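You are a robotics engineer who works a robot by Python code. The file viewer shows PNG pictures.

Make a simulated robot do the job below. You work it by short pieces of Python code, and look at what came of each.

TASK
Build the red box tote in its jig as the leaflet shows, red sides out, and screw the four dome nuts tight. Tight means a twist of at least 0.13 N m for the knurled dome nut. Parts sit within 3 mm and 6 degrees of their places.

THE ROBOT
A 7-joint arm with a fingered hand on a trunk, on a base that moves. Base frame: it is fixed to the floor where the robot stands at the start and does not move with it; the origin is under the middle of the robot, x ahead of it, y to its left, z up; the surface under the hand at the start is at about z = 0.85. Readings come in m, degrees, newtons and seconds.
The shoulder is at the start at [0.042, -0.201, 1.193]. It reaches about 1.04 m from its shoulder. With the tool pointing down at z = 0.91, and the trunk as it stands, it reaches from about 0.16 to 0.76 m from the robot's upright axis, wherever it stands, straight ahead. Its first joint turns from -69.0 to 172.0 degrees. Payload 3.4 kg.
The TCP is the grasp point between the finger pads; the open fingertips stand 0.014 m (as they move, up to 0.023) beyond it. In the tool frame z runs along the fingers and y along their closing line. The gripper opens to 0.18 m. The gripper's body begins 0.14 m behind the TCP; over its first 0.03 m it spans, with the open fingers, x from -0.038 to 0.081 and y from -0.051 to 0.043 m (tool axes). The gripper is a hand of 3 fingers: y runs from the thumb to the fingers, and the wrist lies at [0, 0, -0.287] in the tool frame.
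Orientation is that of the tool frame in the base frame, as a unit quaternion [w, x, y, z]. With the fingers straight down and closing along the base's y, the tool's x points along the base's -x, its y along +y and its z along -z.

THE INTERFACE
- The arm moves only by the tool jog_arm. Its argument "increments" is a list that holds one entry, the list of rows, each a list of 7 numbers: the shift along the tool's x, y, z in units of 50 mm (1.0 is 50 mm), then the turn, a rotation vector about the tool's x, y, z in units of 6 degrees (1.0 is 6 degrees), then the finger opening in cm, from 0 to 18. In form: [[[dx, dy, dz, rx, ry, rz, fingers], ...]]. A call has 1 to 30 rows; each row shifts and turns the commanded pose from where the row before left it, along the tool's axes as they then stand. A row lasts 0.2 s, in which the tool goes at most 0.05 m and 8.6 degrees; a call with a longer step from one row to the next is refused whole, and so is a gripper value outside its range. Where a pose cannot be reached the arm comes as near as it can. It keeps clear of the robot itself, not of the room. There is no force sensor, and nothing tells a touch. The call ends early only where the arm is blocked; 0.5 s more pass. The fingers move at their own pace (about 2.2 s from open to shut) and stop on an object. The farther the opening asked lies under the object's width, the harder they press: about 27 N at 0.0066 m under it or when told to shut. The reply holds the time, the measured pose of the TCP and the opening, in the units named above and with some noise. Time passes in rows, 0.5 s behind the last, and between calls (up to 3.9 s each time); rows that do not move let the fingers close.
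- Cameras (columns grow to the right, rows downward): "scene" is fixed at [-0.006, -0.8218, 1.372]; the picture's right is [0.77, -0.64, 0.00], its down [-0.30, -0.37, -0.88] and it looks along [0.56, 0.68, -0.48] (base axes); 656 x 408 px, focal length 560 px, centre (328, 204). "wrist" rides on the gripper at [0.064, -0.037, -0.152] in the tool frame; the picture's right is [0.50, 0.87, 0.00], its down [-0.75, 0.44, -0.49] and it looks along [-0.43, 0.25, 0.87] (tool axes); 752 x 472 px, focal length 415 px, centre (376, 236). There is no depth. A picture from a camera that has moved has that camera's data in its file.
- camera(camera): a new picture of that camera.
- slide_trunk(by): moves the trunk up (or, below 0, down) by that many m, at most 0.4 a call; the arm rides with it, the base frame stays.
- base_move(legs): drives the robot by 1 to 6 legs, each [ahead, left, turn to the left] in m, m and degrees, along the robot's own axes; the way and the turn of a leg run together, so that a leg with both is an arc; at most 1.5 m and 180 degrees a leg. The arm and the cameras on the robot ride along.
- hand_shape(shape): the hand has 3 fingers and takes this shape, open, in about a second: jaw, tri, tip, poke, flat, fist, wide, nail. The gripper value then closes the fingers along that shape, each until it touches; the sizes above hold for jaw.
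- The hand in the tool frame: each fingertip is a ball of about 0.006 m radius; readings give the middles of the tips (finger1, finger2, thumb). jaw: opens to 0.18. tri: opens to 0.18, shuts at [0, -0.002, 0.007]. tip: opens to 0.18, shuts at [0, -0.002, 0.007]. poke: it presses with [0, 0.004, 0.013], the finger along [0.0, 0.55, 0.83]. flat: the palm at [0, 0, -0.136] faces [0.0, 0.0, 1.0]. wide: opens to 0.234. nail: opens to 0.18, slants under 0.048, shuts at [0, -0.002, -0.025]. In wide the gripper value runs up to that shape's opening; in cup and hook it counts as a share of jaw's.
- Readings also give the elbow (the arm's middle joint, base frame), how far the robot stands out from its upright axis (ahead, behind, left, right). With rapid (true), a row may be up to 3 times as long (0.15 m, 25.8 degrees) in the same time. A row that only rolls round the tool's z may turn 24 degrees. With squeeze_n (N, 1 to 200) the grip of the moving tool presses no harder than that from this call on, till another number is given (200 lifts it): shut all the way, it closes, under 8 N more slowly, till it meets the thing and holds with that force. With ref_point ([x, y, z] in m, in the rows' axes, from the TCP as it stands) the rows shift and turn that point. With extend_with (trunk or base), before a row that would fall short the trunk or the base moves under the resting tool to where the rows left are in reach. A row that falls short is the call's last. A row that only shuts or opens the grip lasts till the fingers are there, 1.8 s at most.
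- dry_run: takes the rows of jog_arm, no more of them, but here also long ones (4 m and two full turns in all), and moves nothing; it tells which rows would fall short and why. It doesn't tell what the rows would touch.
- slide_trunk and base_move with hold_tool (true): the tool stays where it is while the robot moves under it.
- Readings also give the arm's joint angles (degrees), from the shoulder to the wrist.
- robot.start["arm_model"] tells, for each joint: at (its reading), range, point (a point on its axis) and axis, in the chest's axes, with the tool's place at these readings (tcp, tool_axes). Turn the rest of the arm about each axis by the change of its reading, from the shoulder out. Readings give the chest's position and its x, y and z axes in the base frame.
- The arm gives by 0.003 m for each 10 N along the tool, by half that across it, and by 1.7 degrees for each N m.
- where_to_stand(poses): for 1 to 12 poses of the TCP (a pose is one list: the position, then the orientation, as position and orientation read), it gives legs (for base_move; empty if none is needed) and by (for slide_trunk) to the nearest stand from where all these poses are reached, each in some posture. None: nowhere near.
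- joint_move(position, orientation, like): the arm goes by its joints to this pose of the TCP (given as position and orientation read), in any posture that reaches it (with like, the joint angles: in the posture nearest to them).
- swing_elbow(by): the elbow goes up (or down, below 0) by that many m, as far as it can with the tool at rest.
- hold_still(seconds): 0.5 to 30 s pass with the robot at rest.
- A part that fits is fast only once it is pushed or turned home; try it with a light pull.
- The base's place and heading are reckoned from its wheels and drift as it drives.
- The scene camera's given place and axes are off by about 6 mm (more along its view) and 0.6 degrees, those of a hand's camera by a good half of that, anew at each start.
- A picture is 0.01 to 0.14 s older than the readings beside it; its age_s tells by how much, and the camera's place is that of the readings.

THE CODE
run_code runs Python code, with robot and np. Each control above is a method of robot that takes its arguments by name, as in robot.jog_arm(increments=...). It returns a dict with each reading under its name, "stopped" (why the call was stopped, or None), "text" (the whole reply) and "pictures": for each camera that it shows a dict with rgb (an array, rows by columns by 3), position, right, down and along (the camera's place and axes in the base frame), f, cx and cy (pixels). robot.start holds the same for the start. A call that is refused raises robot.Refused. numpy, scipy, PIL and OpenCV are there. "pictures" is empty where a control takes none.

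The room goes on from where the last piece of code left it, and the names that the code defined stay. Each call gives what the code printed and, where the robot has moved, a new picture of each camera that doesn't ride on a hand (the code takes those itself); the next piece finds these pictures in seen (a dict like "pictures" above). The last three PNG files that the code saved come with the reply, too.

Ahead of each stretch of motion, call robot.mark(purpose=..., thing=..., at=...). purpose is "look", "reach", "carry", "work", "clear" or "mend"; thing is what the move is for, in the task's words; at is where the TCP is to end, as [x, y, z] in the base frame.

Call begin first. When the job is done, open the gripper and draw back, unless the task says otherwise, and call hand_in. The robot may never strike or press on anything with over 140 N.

Request:
begin()

```text
The code runs in /workdir/runs/start0.
clock: 0.0
position: [0.4484, -0.0878, 1.1994]
orientation: [-0.001, 0.0, 1.0, 0.001]
finger_gap: 0.1799
shape: jaw
fingertips: [[0.0833, 0.0472, 0.0075], [-0.083, 0.0482, 0.0065], [0.0, -0.0963, 0.0077]]
joint angles: [116.4, 33.5, -75.2, 92.6, -68.5, 115.2, 156.4]
elbow: [0.3502, -0.3903, 1.3248]
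trunk travel left (down, up): [-0.3, 0.242]
robot x, y, heading: [0.0002, 0.0028, -0.1]
stands out: [0.563, 0.255, 0.238, 0.472]
chest position: [0.0255, -0.0038, 1.1932]
chest axes: [[0.9972, 0.0003, -0.0753], [0.0, 1.0, 0.0036], [0.0753, -0.0035, 0.9972]]
at 0 s; pictures: scene
```

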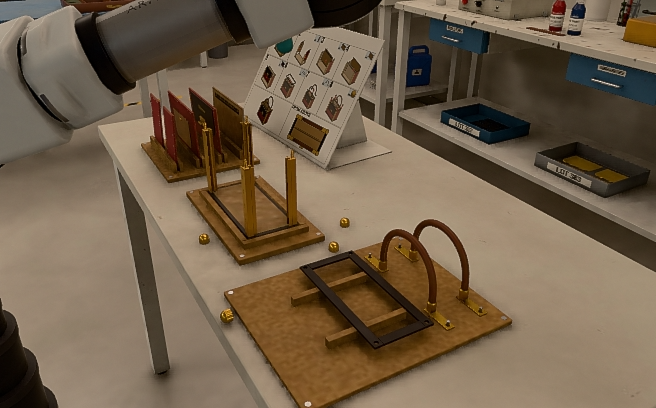

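```python
from PIL import Image
import json
print({k:v for k,v in robot.start.items() if k not in('pictures',)})
r=robot.camera(camera='wrist'); w=r['pictures']['wrist']
print({k:v for k,v in w.items() if k!='rgb'})
Image.fromarray(w['rgb']).resize((1504,944),Image.LANCZOS).save('w0.png')
r=robot.camera(camera='scene'); s=r['pictures']['scene']
print({k:v for k,v in s.items() if k!='rgb'})
Image.fromarray(s['rgb']).resize((1968,1224),Image.LANCZOS).save('s0.png')
Image.fromarray(s['rgb']).crop((230,10,400,180)).resize((1190,1190),Image.LANCZOS).save('s0l.png')
```

```text
{'stopped': None, 'text': 'clock: 0.0\nposition: [0.4484, -0.0878, 1.1994]\norientation: [-0.001, 0.0, 1.0, 0.001]\nfinger_gap: 0.1799\nshape: jaw\nfingertips: [[0.0833, 0.0472, 0.0075], [-0.083, 0.0482, 0.0065], [0.0, -0.0963, 0.0077]]\njoint angles: [116.4, 33.5, -75.2, 92.6, -68.5, 115.2, 156.4]\nelbow: [0.3502, -0.3903, 1.3248]\ntrunk travel left (down, up): [-0.3, 0.242]\nrobot x, y, heading: [0.0002, 0.0028, -0.1]\nstands out: [0.563, 0.255, 0.238, 0.472]\nchest position: [0.0255, -0.0038, 1.1932]\nchest axes: [[0.9972, 0.0003, -0.0753], [0.0, 1.0, 0.0036], [0.0753, -0.0035, 0.9972]]', 'clock': 0.0, 'position': [0.4484, -0.0878, 1.1994], 'orientation': [-0.001, 0.0, 1.0, 0.001], 'finger_gap': 0.1799, 'shape': 'jaw', 'fingertips': [[0.0833, 0.0472, 0.0075], [-0.083, 0.0482, 0.0065], [0.0, -0.0963, 0.0077]], 'joint angles': [116.4, 33.5, -75.2, 92.6, -68.5, 115.2, 156.4], 'elbow': [0.3502, -0.3903, 1.3248], 'trunk travel left (down, up)': [-0.3, 0.242], 'robot x, y, heading': [0.0002, 0.0028, -0.1], 'stands out': [0.563, 0.255, 0.238, 0.472], 'chest position': [0.0255, -0.0038, 1.1932], 'chest axes': [[0.9972, 0.0003, -0.0753], [0.0, 1.0, 0.0036], [0.0753, -0.0035, 0.9972]], 'arm_model': {'at': [116.35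, 33.49, -75.2, 92.56, -68.51, 115.16, 156.35], 'range': [[-66.0, 170.0], [-23.0, 147.0], [-147.0, 147.0], [2.0, 144.0], [-164.0, 164.0], [-115.0, 115.0], [-172.0, 172.0]], 'point': [[0.0159, -0.1218, 0.0008], [0.0159, -0.1967, 0.0011], [0.102, -0.2603, 0.0443], [0.3146, -0.3827, 0.1602], [0.3765, -0.3047, 0.2236], [0.3955, -0.0772, 0.3267], [0.3998, -0.0775, 0.2719]], 'axis': [[-0.0003, -1.0, 0.0035], [0.4469, -0.0033, -0.8946], [0.7459, -0.5507, 0.3746], [-0.5583, -0.2101, 0.8026], [0.3296, 0.8316, 0.4469], [-0.913, 0.4013, -0.0735], [0.0776, -0.0061, -0.997]], 'slides': [False, False, False, False, False, False, False], 'tcp': [0.4178, -0.0789, 0.0404], 'tool_axes': [[-0.997, 0.0003, -0.0776], [0.0008, 1.0, -0.006], [0.0776, -0.0061, -0.997]]}}
{'position': array([ 0.3854, -0.1247,  1.351 ]), 'right': array([-0.4988,  0.8667,  0.0012]), 'down': array([0.7543, 0.4334, 0.4932]), 'along': array([ 0.4269,  0.247 , -0.8699]), 'f': 414.6, 'cx': 376.0, 'cy': 236.0, 'age_s': 0.092}
{'position': array([-0.006 , -0.8218,  1.372 ]), 'right': array([ 0.7721, -0.6354,  0.    ]), 'down': array([-0.3024, -0.3675, -0.8795]), 'along': array([ 0.5589,  0.6791, -0.4759]), 'f': 560.5, 'cx': 328.0, 'cy': 204.0, 'age_s': 0.103}
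at 0 s; pictures: w0.png, s0.png, s0l.png
```

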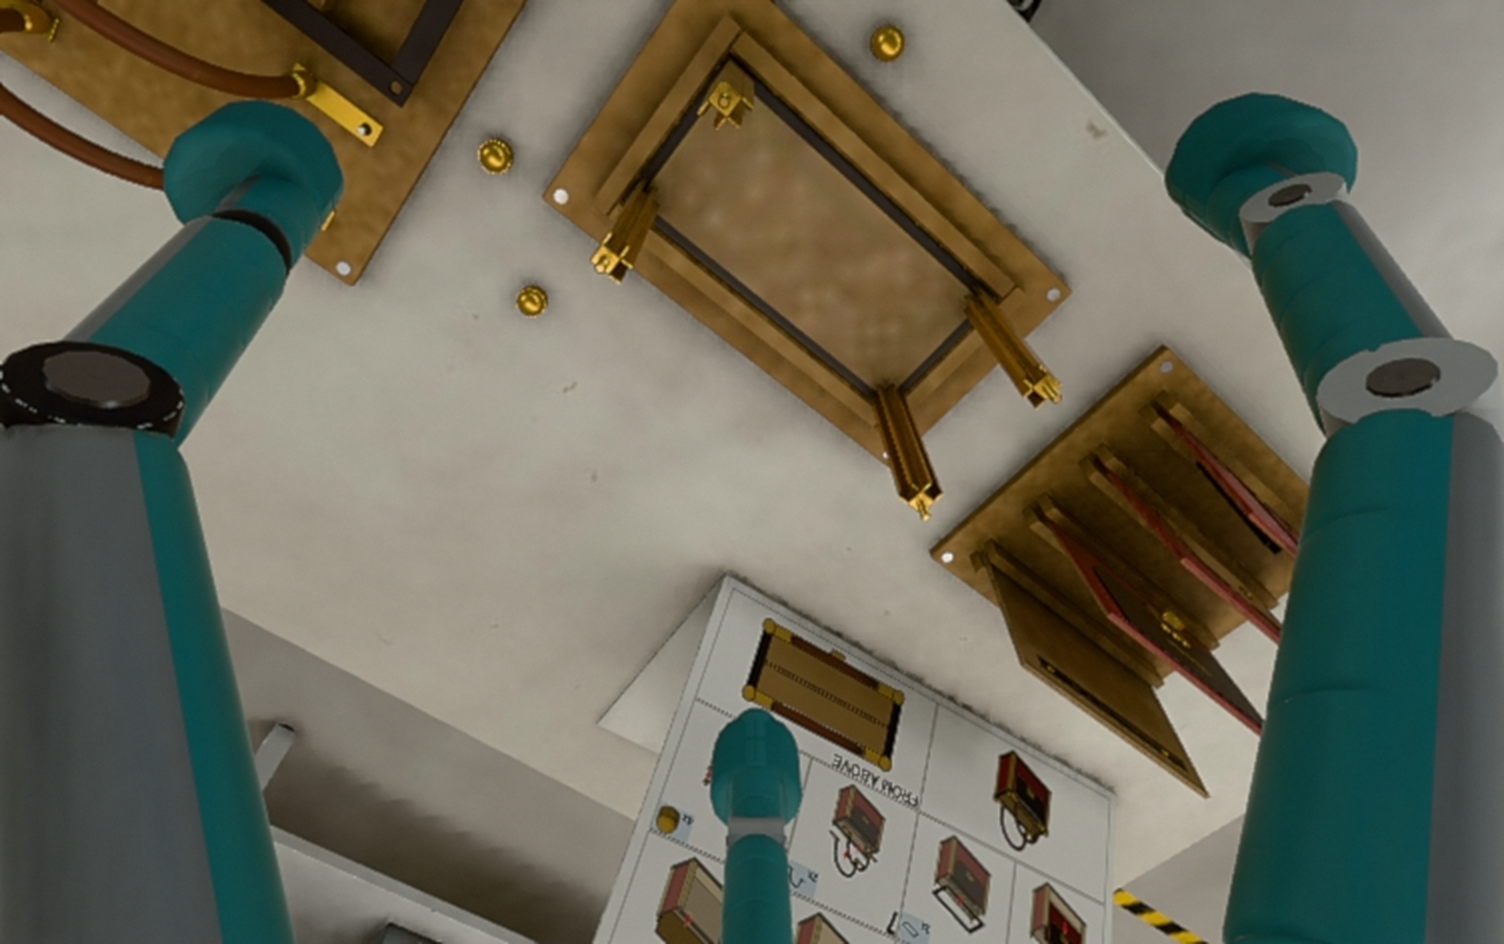

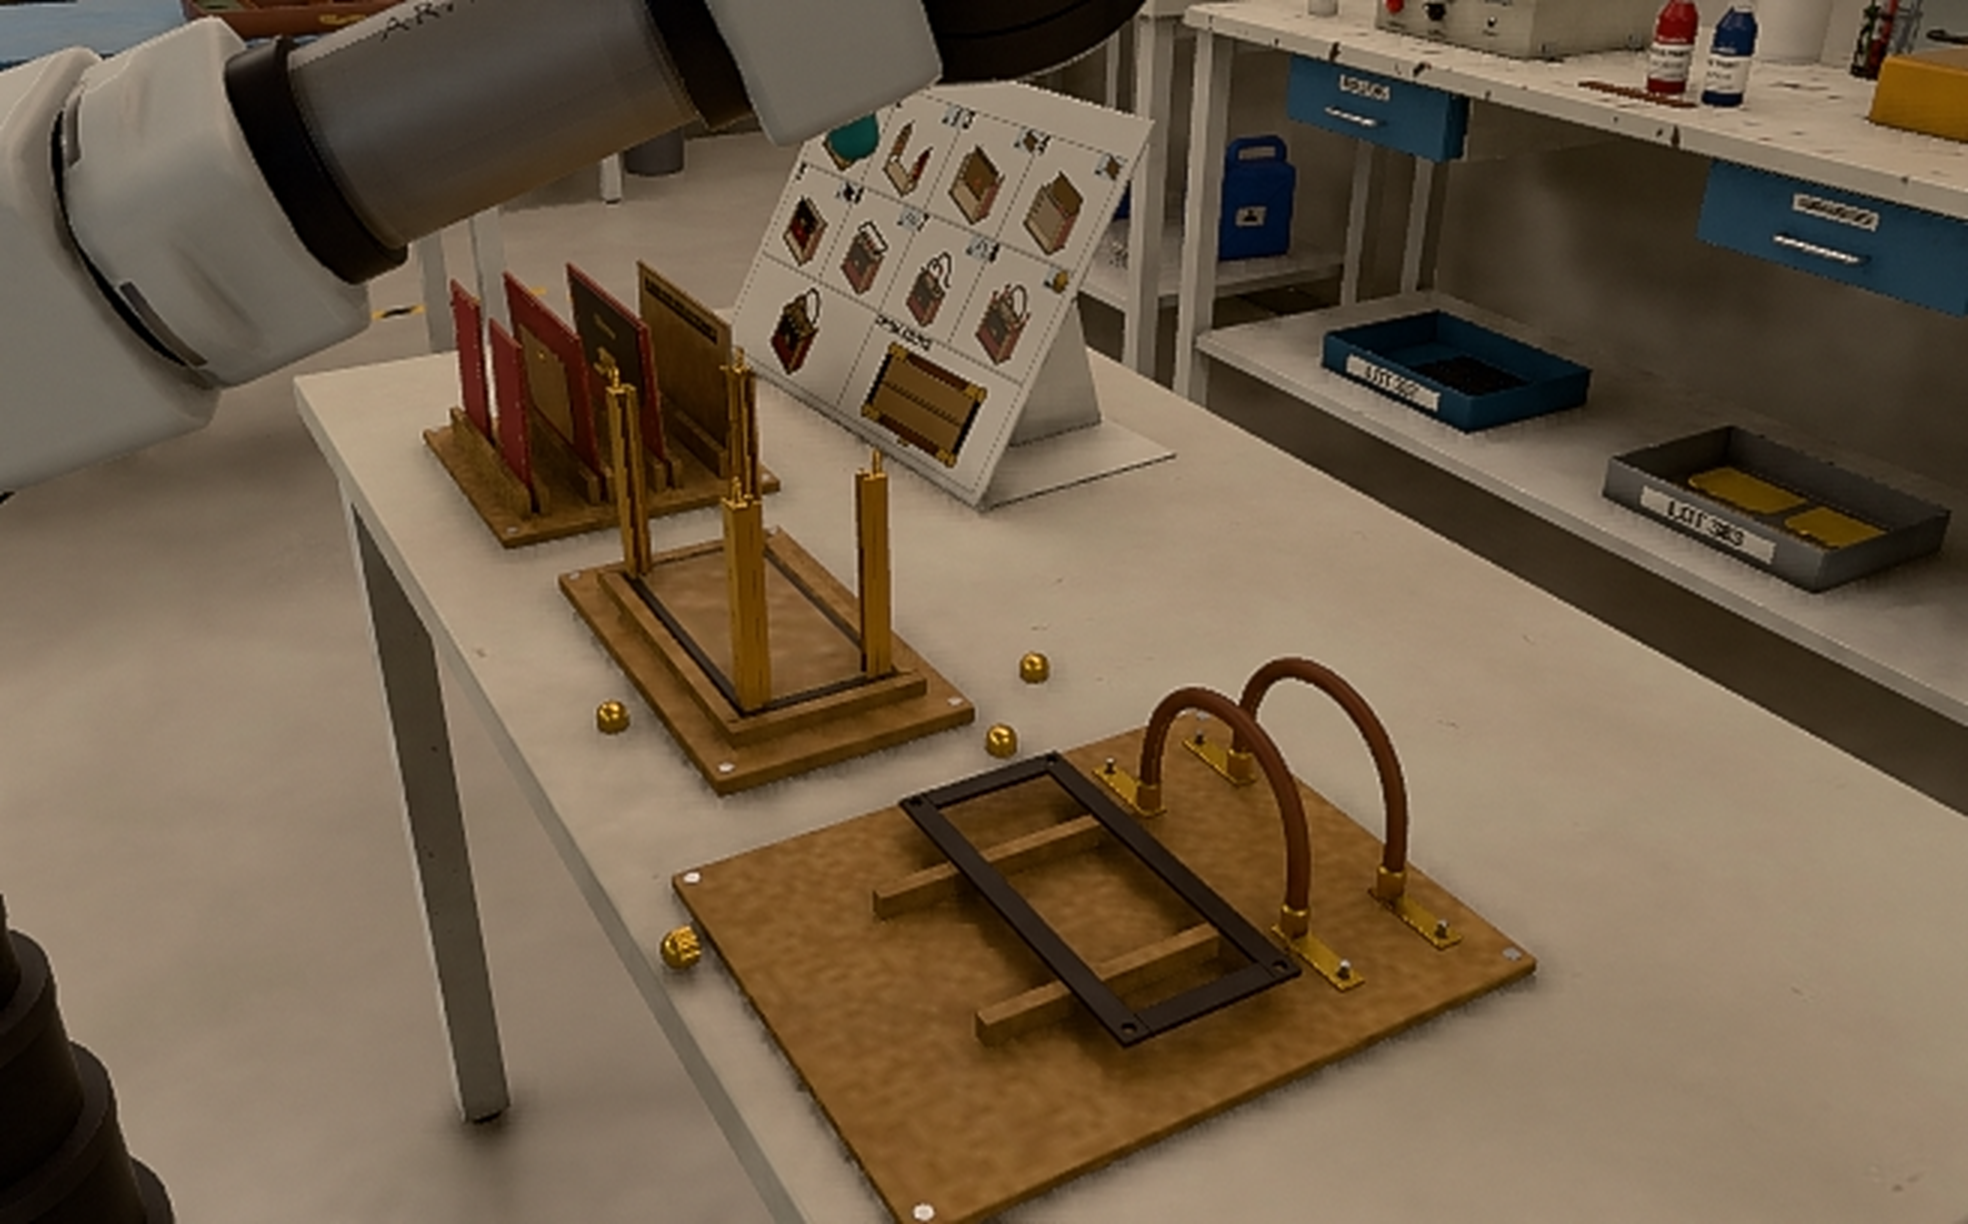

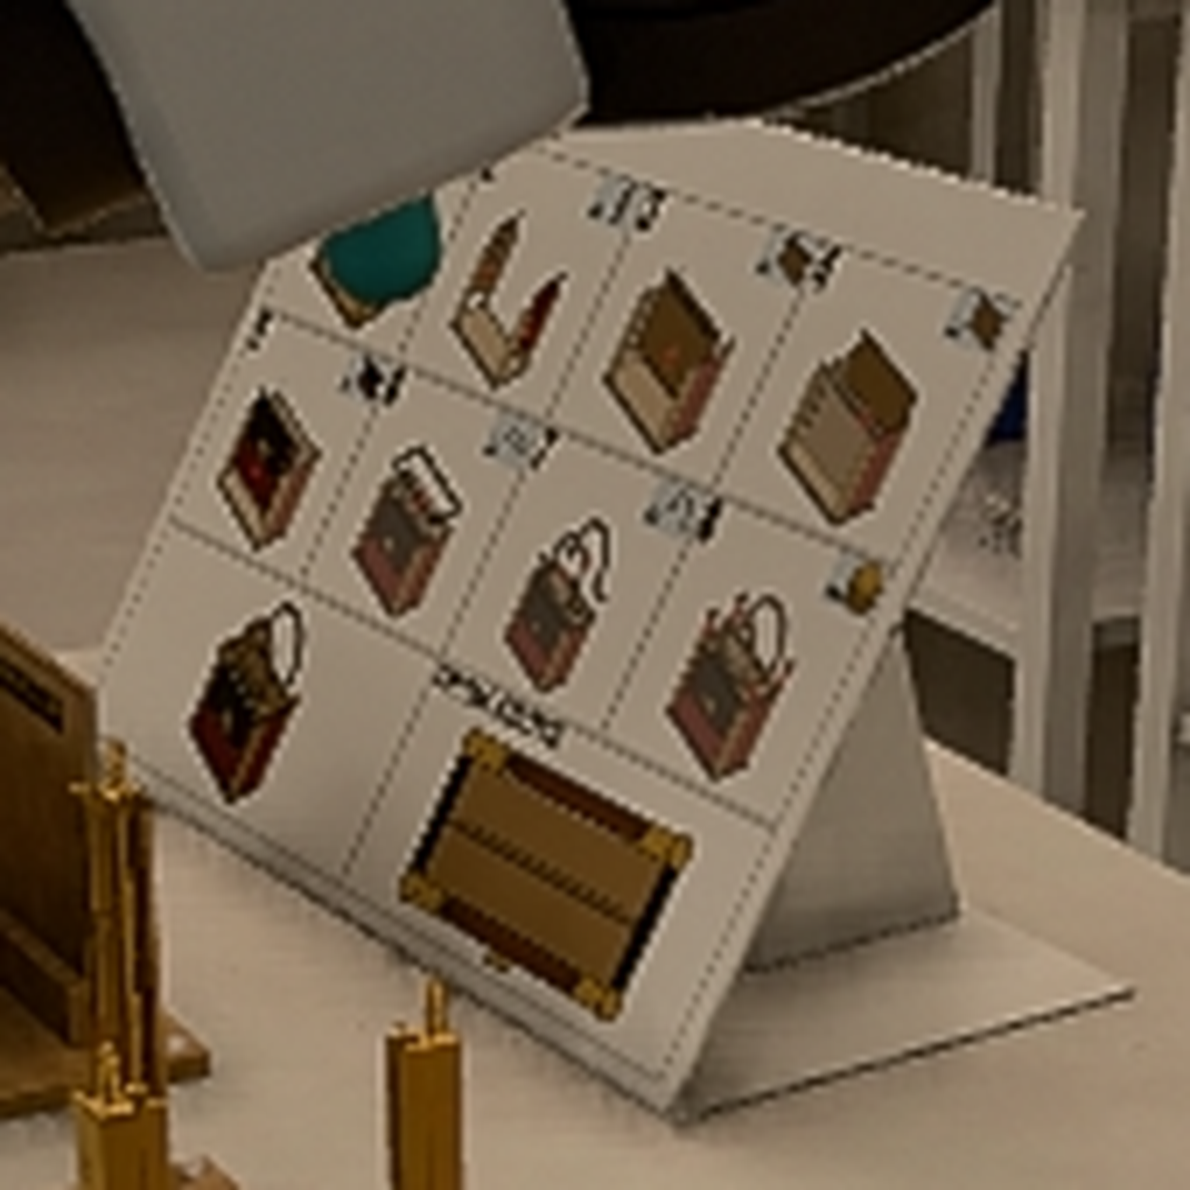

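```python
import cv2, time
from scipy.spatial.transform import Rotation as Rot
from scipy.optimize import least_squares
np.set_printoptions(precision=4,suppress=True,linewidth=150)
def snap(cam,n=4):
    ps=[robot.camera(camera=cam) for _ in range(n)]
    P=[p['pictures'][cam] for p in ps]
    d={k:np.mean([np.array(p[k],float) for p in P],axis=0) for k in ('position','right','down','along','f','cx','cy')}
    d['rgb']=np.mean([p['rgb'].astype(float) for p in P],axis=0)
    d['tcp']=np.mean([p['position'] for p in ps],axis=0) if 'position' in ps[0] else None
    if 'orientation' in ps[0]:
        q=np.array([p['orientation'] for p in ps]); q*=np.sign(q@q[0])[:,None]; d['quat']=q.mean(0)
    d['reply']={k:v for k,v in ps[-1].items() if k not in('pictures','text')}
    return d
def crop(p,box,scale,name,gamma=1.0,grid=0,pts=None):
    x0,y0,x1,y1=box
    a=np.clip(p['rgb'],0,255)/255.
    a=(a**gamma*255).astype(np.uint8)
    im=Image.fromarray(a).crop(box).resize((int((x1-x0)*scale),int((y1-y0)*scale)),Image.BICUBIC)
    a=np.array(im)
    if grid:
        for x in range(int(np.ceil(x0/grid))*grid,x1,grid):
            X=int((x-x0)*scale); cv2.line(a,(X,0),(X,12),(0,255,255),1); cv2.putText(a,str(x),(X+2,24),0,0.45,(0,255,255),1)
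            for y in range(int(np.ceil(y0/grid))*grid,y1,grid):
                Y=int((y-y0)*scale); cv2.circle(a,(X,Y),1,(0,255,255),-1)
        for y in range(int(np.ceil(y0/grid))*grid,y1,grid):
            Y=int((y-y0)*scale); cv2.line(a,(0,Y),(12,Y),(0,255,255),1); cv2.putText(a,str(y),(14,Y+4),0,0.45,(0,255,255),1)
    if pts is not None:
        for q in pts:
            X,Y=int(round((q[0]-x0)*scale)),int(round((q[1]-y0)*scale))
            cv2.drawMarker(a,(X,Y),(255,0,255),cv2.MARKER_CROSS,9,1)
    Image.fromarray(a).save(name); return a
def ray(p,u,v):
    d=p['along']+p['right']*(u-p['cx'])/p['f']+p['down']*(v-p['cy'])/p['f']
    return d/np.linalg.norm(d)
def proj(p,X):
    X=np.array(X,float)-p['position']; z=X@p['along']
    return np.stack([p['cx']+p['f']*(X@p['right'])/z,p['cy']+p['f']*(X@p['down'])/z],-1)
def onz(p,u,v,z):
    d=ray(p,u,v); return p['position']+d*(z-p['position'][2])/d[2]
def tri(obs):
    A=np.zeros((3,3));b=np.zeros(3)
    for p,(u,v) in obs:
        d=ray(p,u,v);M=np.eye(3)-np.outer(d,d);A+=M;b+=M@p['position']
    X=np.linalg.solve(A,b)
    return X,[np.round(proj(p,X)-np.array(uv),1) for p,uv in obs]
S0=snap('scene',8); W0=snap('wrist',8)
print(W0['reply'])
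crop(S0,(200,290,260,340),20,'a.png',0.7,10)
crop(S0,(130,80,270,200),10,'b.png',0.7,10)
crop(W0,(440,160,680,420),5,'c.png',0.7,20)
```

```text
{'stopped': None, 'taken': ''}
at 0 s; pictures: a.png, b.png, c.png
```

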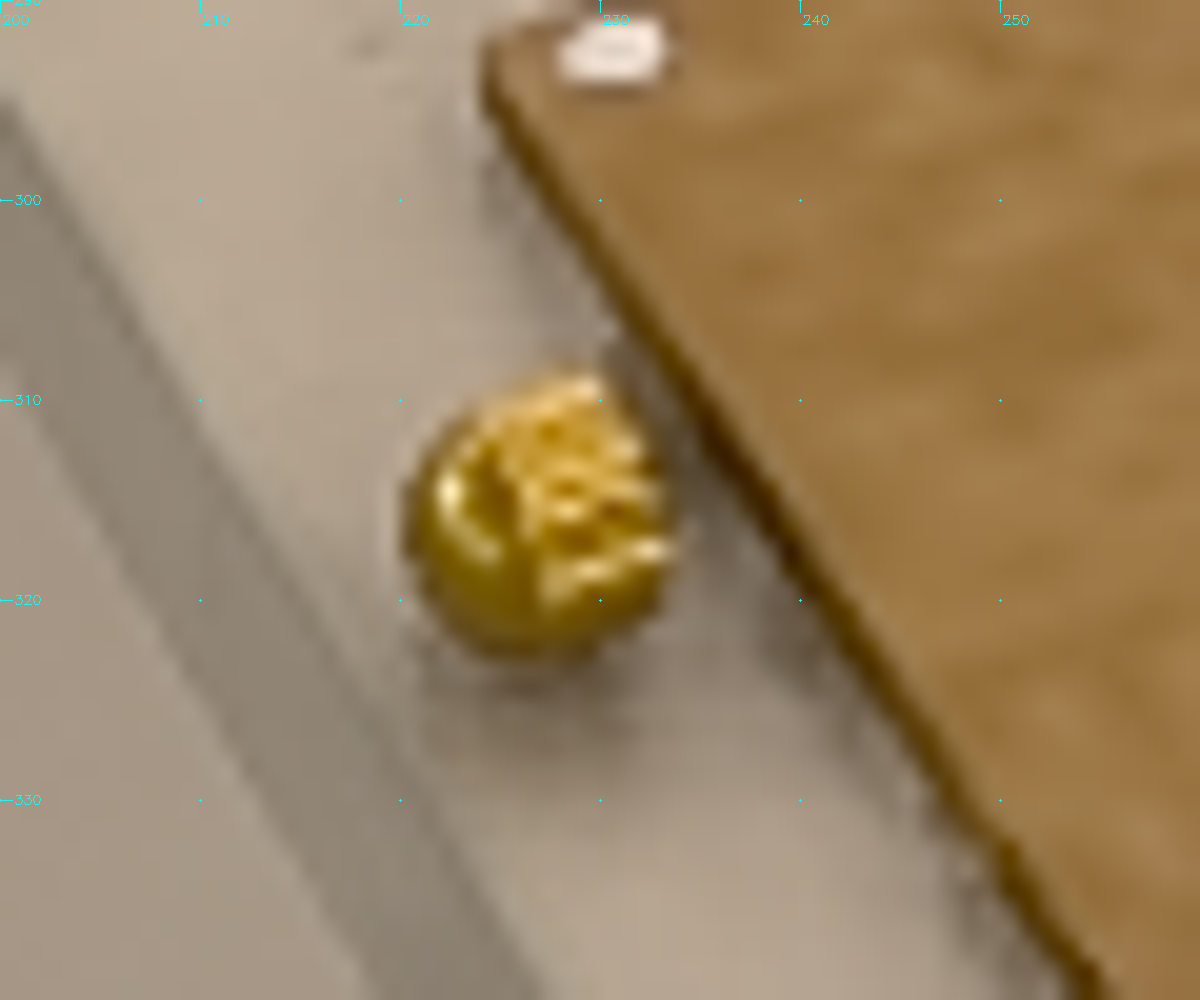

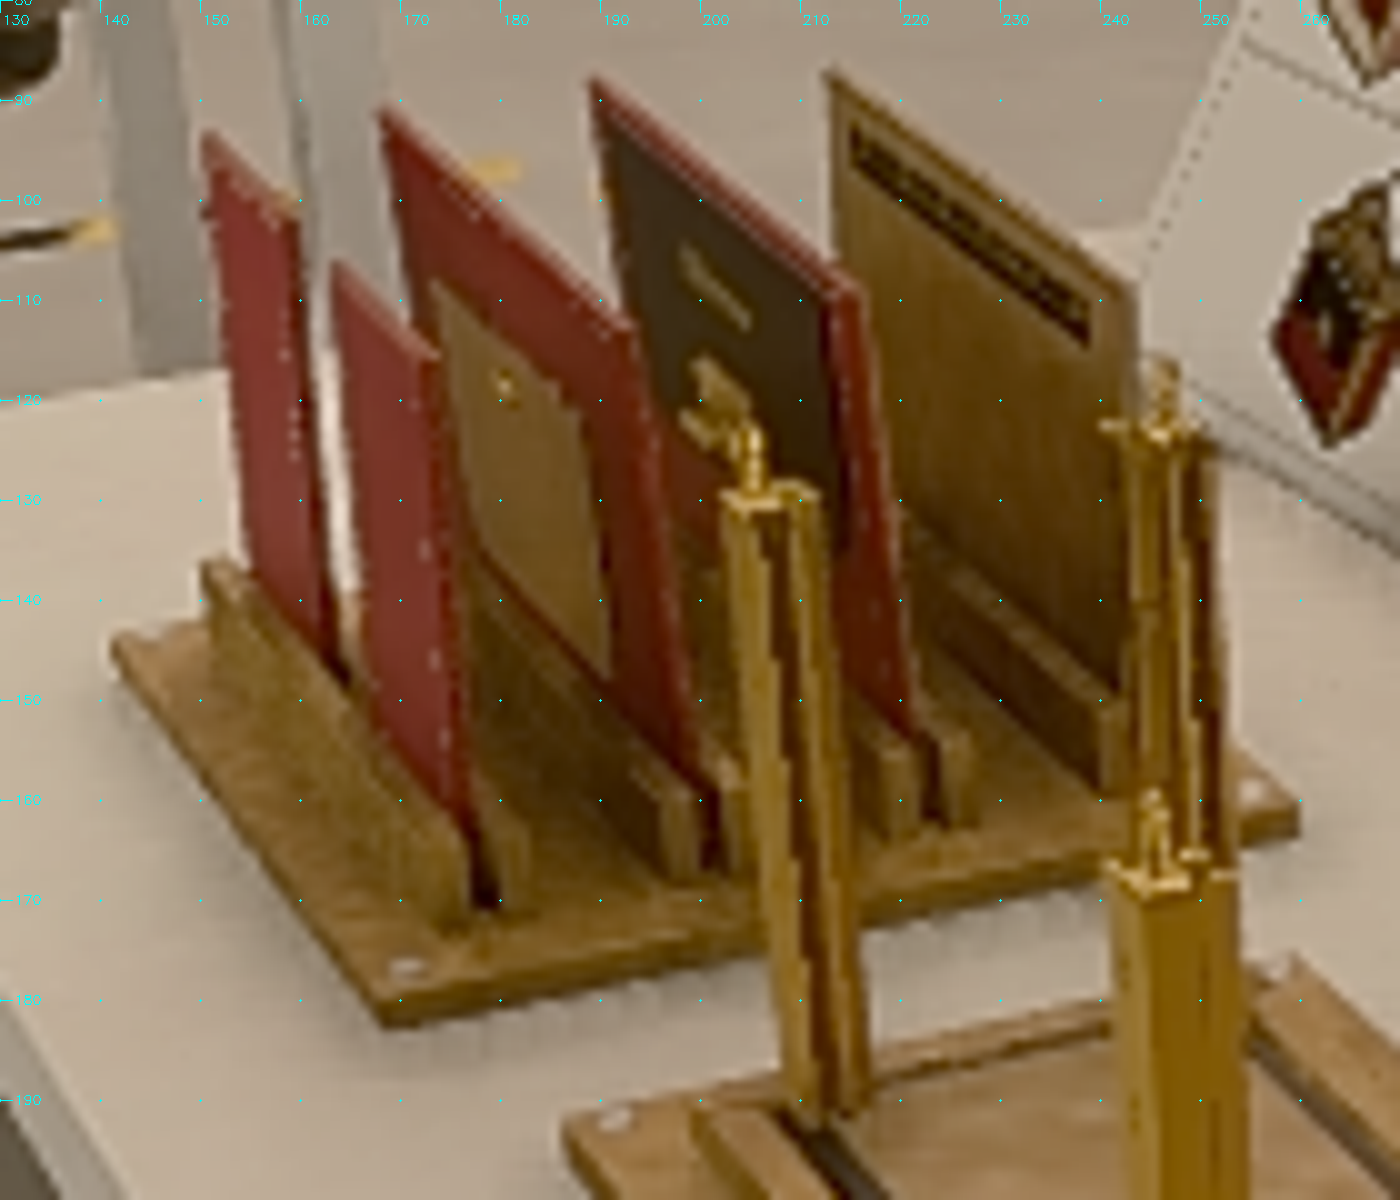

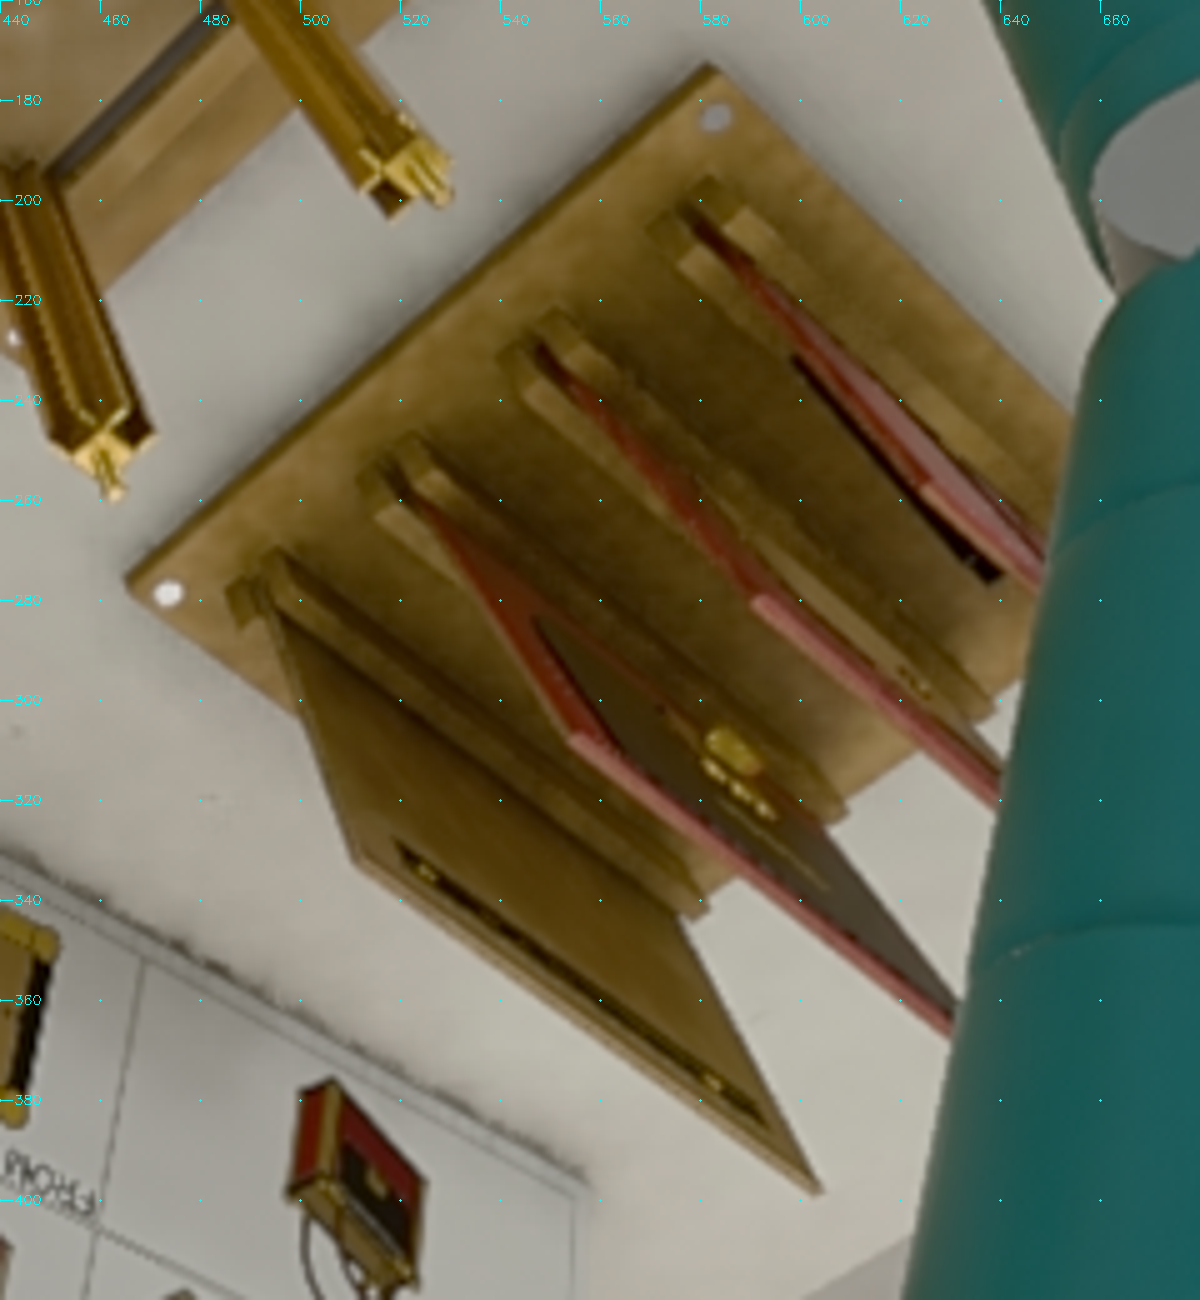

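```python
crop(S0,(180,110,360,270),8,'a.png',0.7,10)
crop(W0,(230,0,550,270),5,'b.png',0.7,20)
T={'jig_xp_yn':((953/3,702/3),(560/2,196/2)),
'jig_xn_yp':((575/3,575/3),(1052/2,294/2)),
'jig_xp_yp':((771/3,530/3),(886/2,455/2)),
'rack_xn':((170.7,176.6),(583.2,183.3)),
'rack_xp':((255.2,159),(473.7,278.7)),
'board':((1199/3,715/3),(343/2,268/2)),
'nutA':((612/3,716/3),(887/2,43/2)),
'nutB':((1001/3,739/3),(495/2,156/2)),
'nutC':((1034/3,666/3),(532/2,300/2)),
'stud_nn':((245.5,159),(730/2,106/2)),
'stud_pn':((877/3,452/3),(604/2,263/2)),
'stud_np':((204.5,122.5),(528,199)),
'stud_pp':((246.3,116),(462.6,258)),
'div_top_near':((243,108.5),(511,331)),
'div_top_far':((212.7,87),(604,398)),
'front_top_near':((215.5,109),(555,307)),
'back_top_near':((193.3,113),(591.5,280)),
'side_top_near':((173.3,115.5),(625,257.5)),
'leaf_br':((981/3,511/3),(726/2,575/2)),
}
for k,(a,b) in T.items():
    print(k,*tri([(S0,a),(W0,b)]))
```

```text
jig_xp_yn [ 0.517  -0.1678  0.862 ] [array([ 3.6, -1.3]), array([ 4.8, -3.4])]
jig_xn_yp [0.4216 0.1138 0.8616] [array([3.7, 0.2]), array([ 5.9, -2.7])]
jig_xp_yp [0.5606 0.088  0.8642] [array([ 4. , -0.8]), array([ 5.5, -3.3])]
rack_xn [0.4226 0.2104 0.8581] [array([3.6, 0.4]), array([ 6.1, -2.2])]
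rack_xp [0.6106 0.175  0.8606] [array([ 3.1, -0.6]), array([ 4.3, -2.5])]
board [ 0.6211 -0.2639  0.859 ] [array([ 3. , -1.8]), array([ 4.2, -3. ])]
nutA [ 0.3597 -0.0491  0.8549] [array([ 4.1, -0.1]), array([ 5.9, -3.8])]
nutB [ 0.5176 -0.2091  0.8565] [array([ 3.1, -1.2]), array([ 4.1, -3. ])]
nutC [ 0.5849 -0.1593  0.8571] [array([ 2.6, -1.2]), array([ 3.5, -2.5])]
stud_nn [ 0.4146 -0.1123  1.0127] [array([ 2.9, -0.4]), array([ 5.3, -3.6])]
stud_pn [ 0.493  -0.1288  1.0119] [array([ 2.2, -0.8]), array([ 3.7, -2.6])]
stud_np [0.4452 0.0734 1.013 ] [array([3.7, 0.1]), array([ 7.2, -3.2])]
stud_pp [0.5251 0.0584 1.0131] [array([ 3.2, -0.6]), array([ 5.5, -3.2])]
div_top_near [0.5945 0.1863 0.9794] [array([ 2.8, -0.5]), array([ 4.7, -2.5])]
div_top_far [0.6269 0.3737 0.9763] [array([ 3.1, -0.1]), array([ 5.6, -1.8])]
front_top_near [0.5384 0.2029 0.9851] [array([ 3.3, -0.1]), array([ 5.9, -2.3])]
back_top_near [0.492  0.2145 0.9826] [array([3.1, 0.3]), array([ 6.1, -1.9])]
side_top_near [0.4528 0.2255 0.9822] [array([3.4, 0.6]), array([ 7.2, -1.8])]
leaf_br [0.7121 0.0466 0.8496] [array([ 2.2, -1.1]), array([ 2.9, -2.3])]
at 0 s; pictures: a.png, b.png
```

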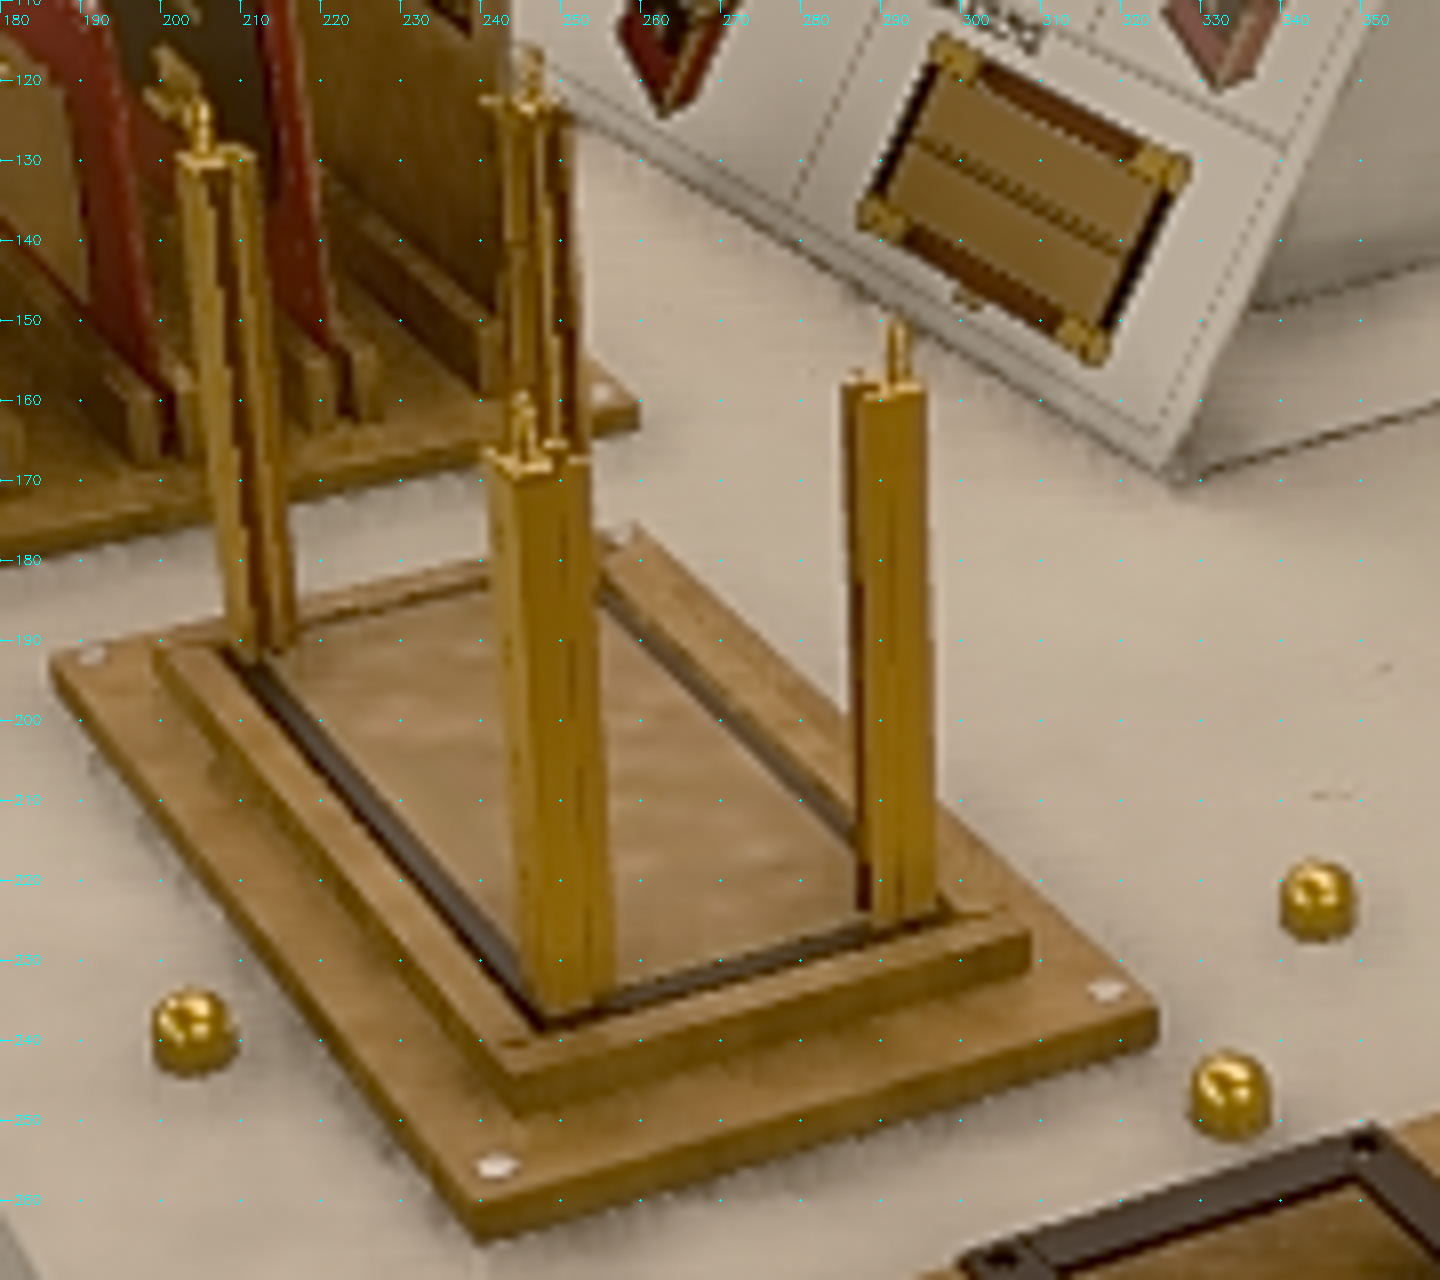

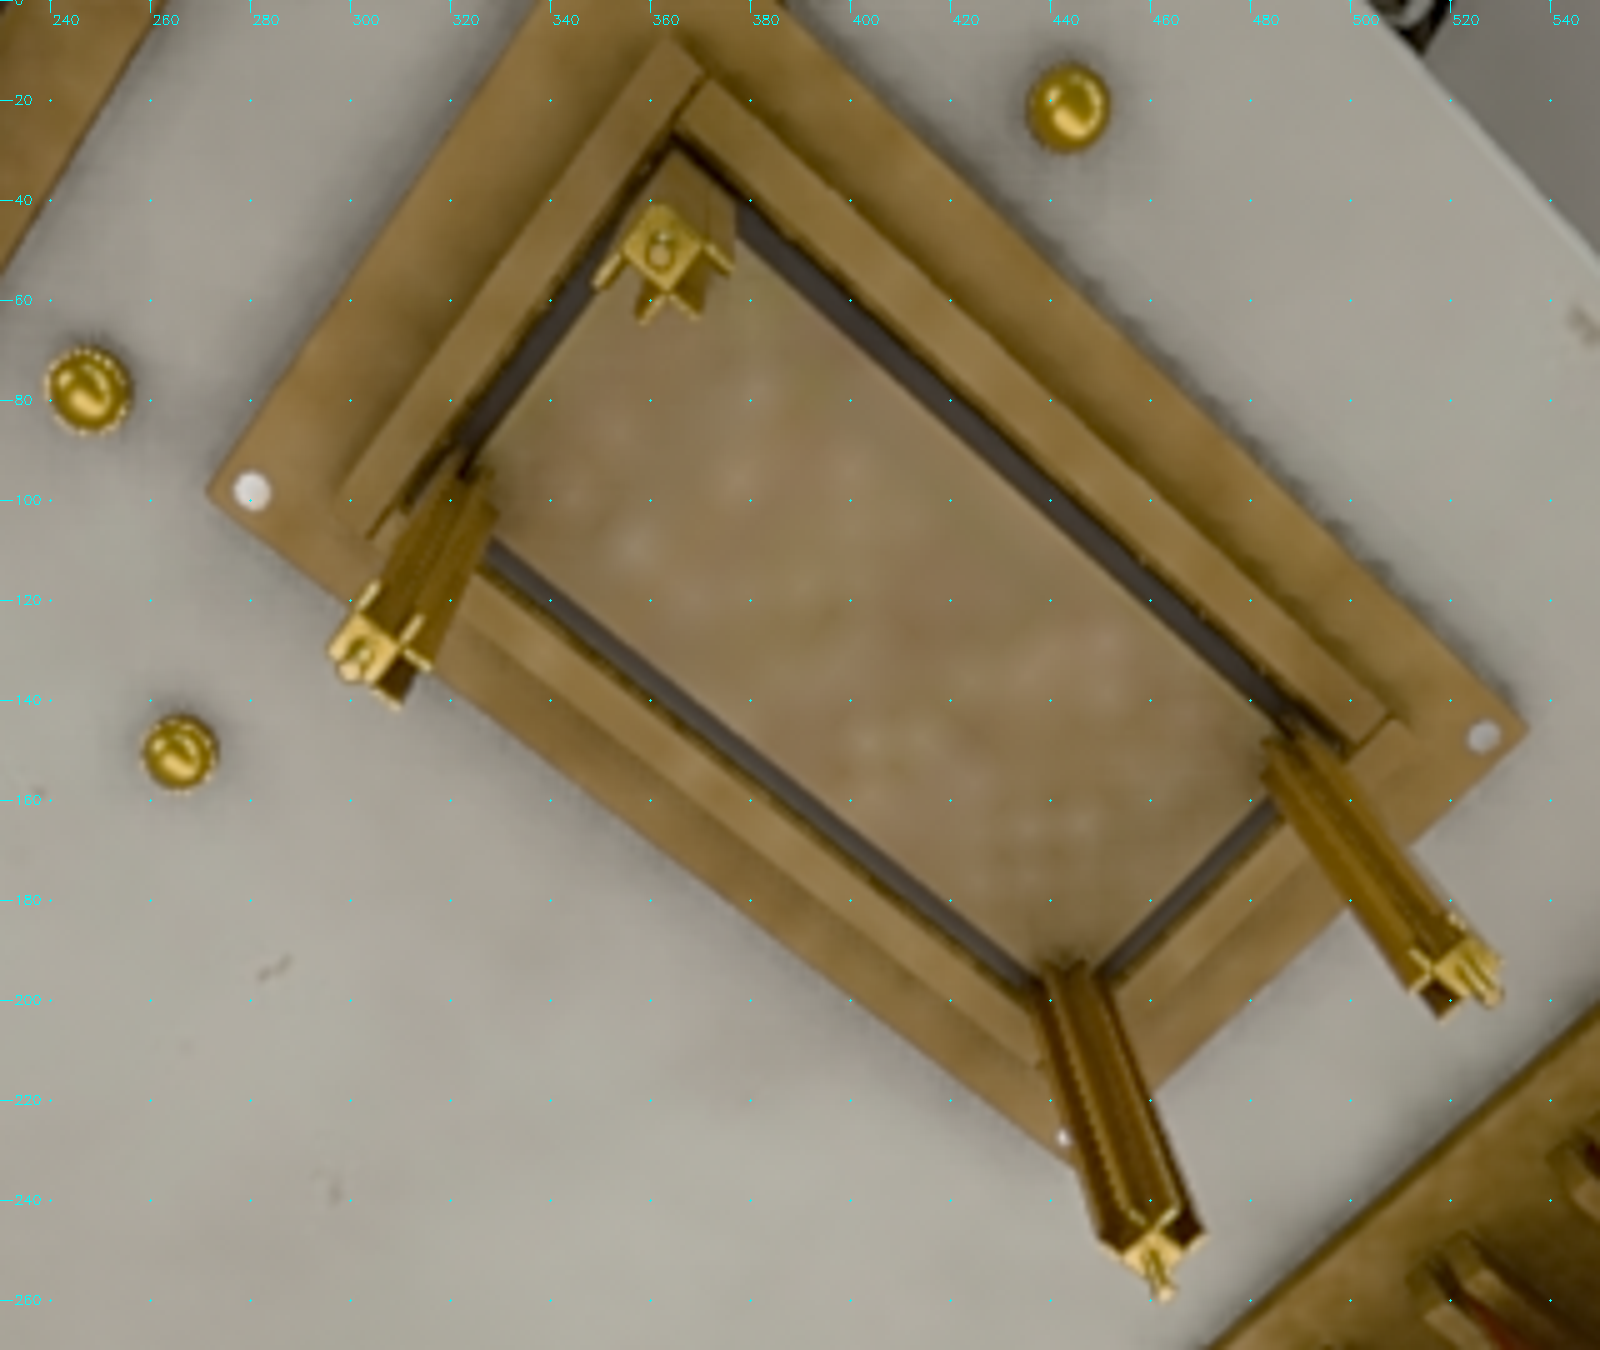

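```python
AM=robot.start['arm_model']
q0=np.array(AM['at']); PT=np.array(AM['point']); AX=np.array(AM['axis']); AX/=np.linalg.norm(AX,axis=1)[:,None]; RNG=np.array(AM['range'])
def fk(q,ch=None):
    R=np.eye(3);t=np.zeros(3);pts=[]
    for i in range(7):
        pts.append(R@PT[i]+t)
        Ri=Rot.from_rotvec(AX[i]*np.radians(q[i]-q0[i])).as_matrix()
        t=t+R@(PT[i]-Ri@PT[i]);R=R@Ri
    p=R@np.array(AM['tcp'])+t;Rt=R@np.array(AM['tool_axes']).T
    pts=np.array(pts)
    if ch is not None:
        cp,cR=ch; p=cp+cR@p;Rt=cR@Rt;pts=cp+pts@cR.T
    return p,Rt,pts
def chest(r): return np.array(r['chest position']),np.array(r['chest axes']).T
def q2R(q): return Rot.from_quat([q[1],q[2],q[3],q[0]]).as_matrix()
def R2q(R):
    x,y,z,w=Rot.from_matrix(R).as_quat(); return [float(w),float(x),float(y),float(z)]
RD=np.diag([-1.,1,-1])
def Rz(a): return Rot.from_euler('z',a,degrees=True).as_matrix()
def down(yaw): return Rz(yaw)@RD
print(fk(q0,chest(robot.start)))
print(np.linalg.norm(PT[3]-PT[1]),np.linalg.norm(PT[5]-PT[3]))
poses=[]
for P,yw in [((0.46,0.26,0.97),80),((0.47,0.34,1.05),80),((0.61,0.28,0.97),80),((0.61,0.28,1.16),80),((0.47,-0.03,1.16),80),((0.6,-0.4,0.95),80),((0.6,-0.4,1.14),80),((0.3,-0.3,0.86),0),((0.36,-0.05,0.86),0)]:
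    poses.append(list(P)+R2q(down(yw)))
print(robot.where_to_stand(poses=poses))
crop(W0,(290,280,570,472),5,'a.png',0.8)
Image.open('a.png').rotate(180).save('a.png')
crop(S0,(215,200,525,408),5,'b.png',0.7,10)
```

```text
(array([ 0.4452, -0.0827,  1.2017]), array([[-1.0001,  0.0003,  0.0023],
       [ 0.0003,  1.    , -0.0026],
       [-0.0023, -0.0024, -1.0001]]), array([[ 0.0414, -0.1256,  1.1924],
       [ 0.0414, -0.2005,  1.1924],
       [ 0.1306, -0.2642,  1.2288],
       [ 0.3513, -0.387 ,  1.3279],
       [ 0.4178, -0.3092,  1.3867],
       [ 0.4445, -0.082 ,  1.4889],
       [ 0.4447, -0.0821,  1.434 ]]))
0.3861741834975507 0.3572076566928542
{'stopped': None, 'text': 'legs: [[0.15, 0.075, 0.0]]\nby: 0.1', 'legs': [[0.15, 0.075, 0.0]], 'by': 0.1, 'pictures': {}}
at 0 s; pictures: scene, a.png, b.png
```

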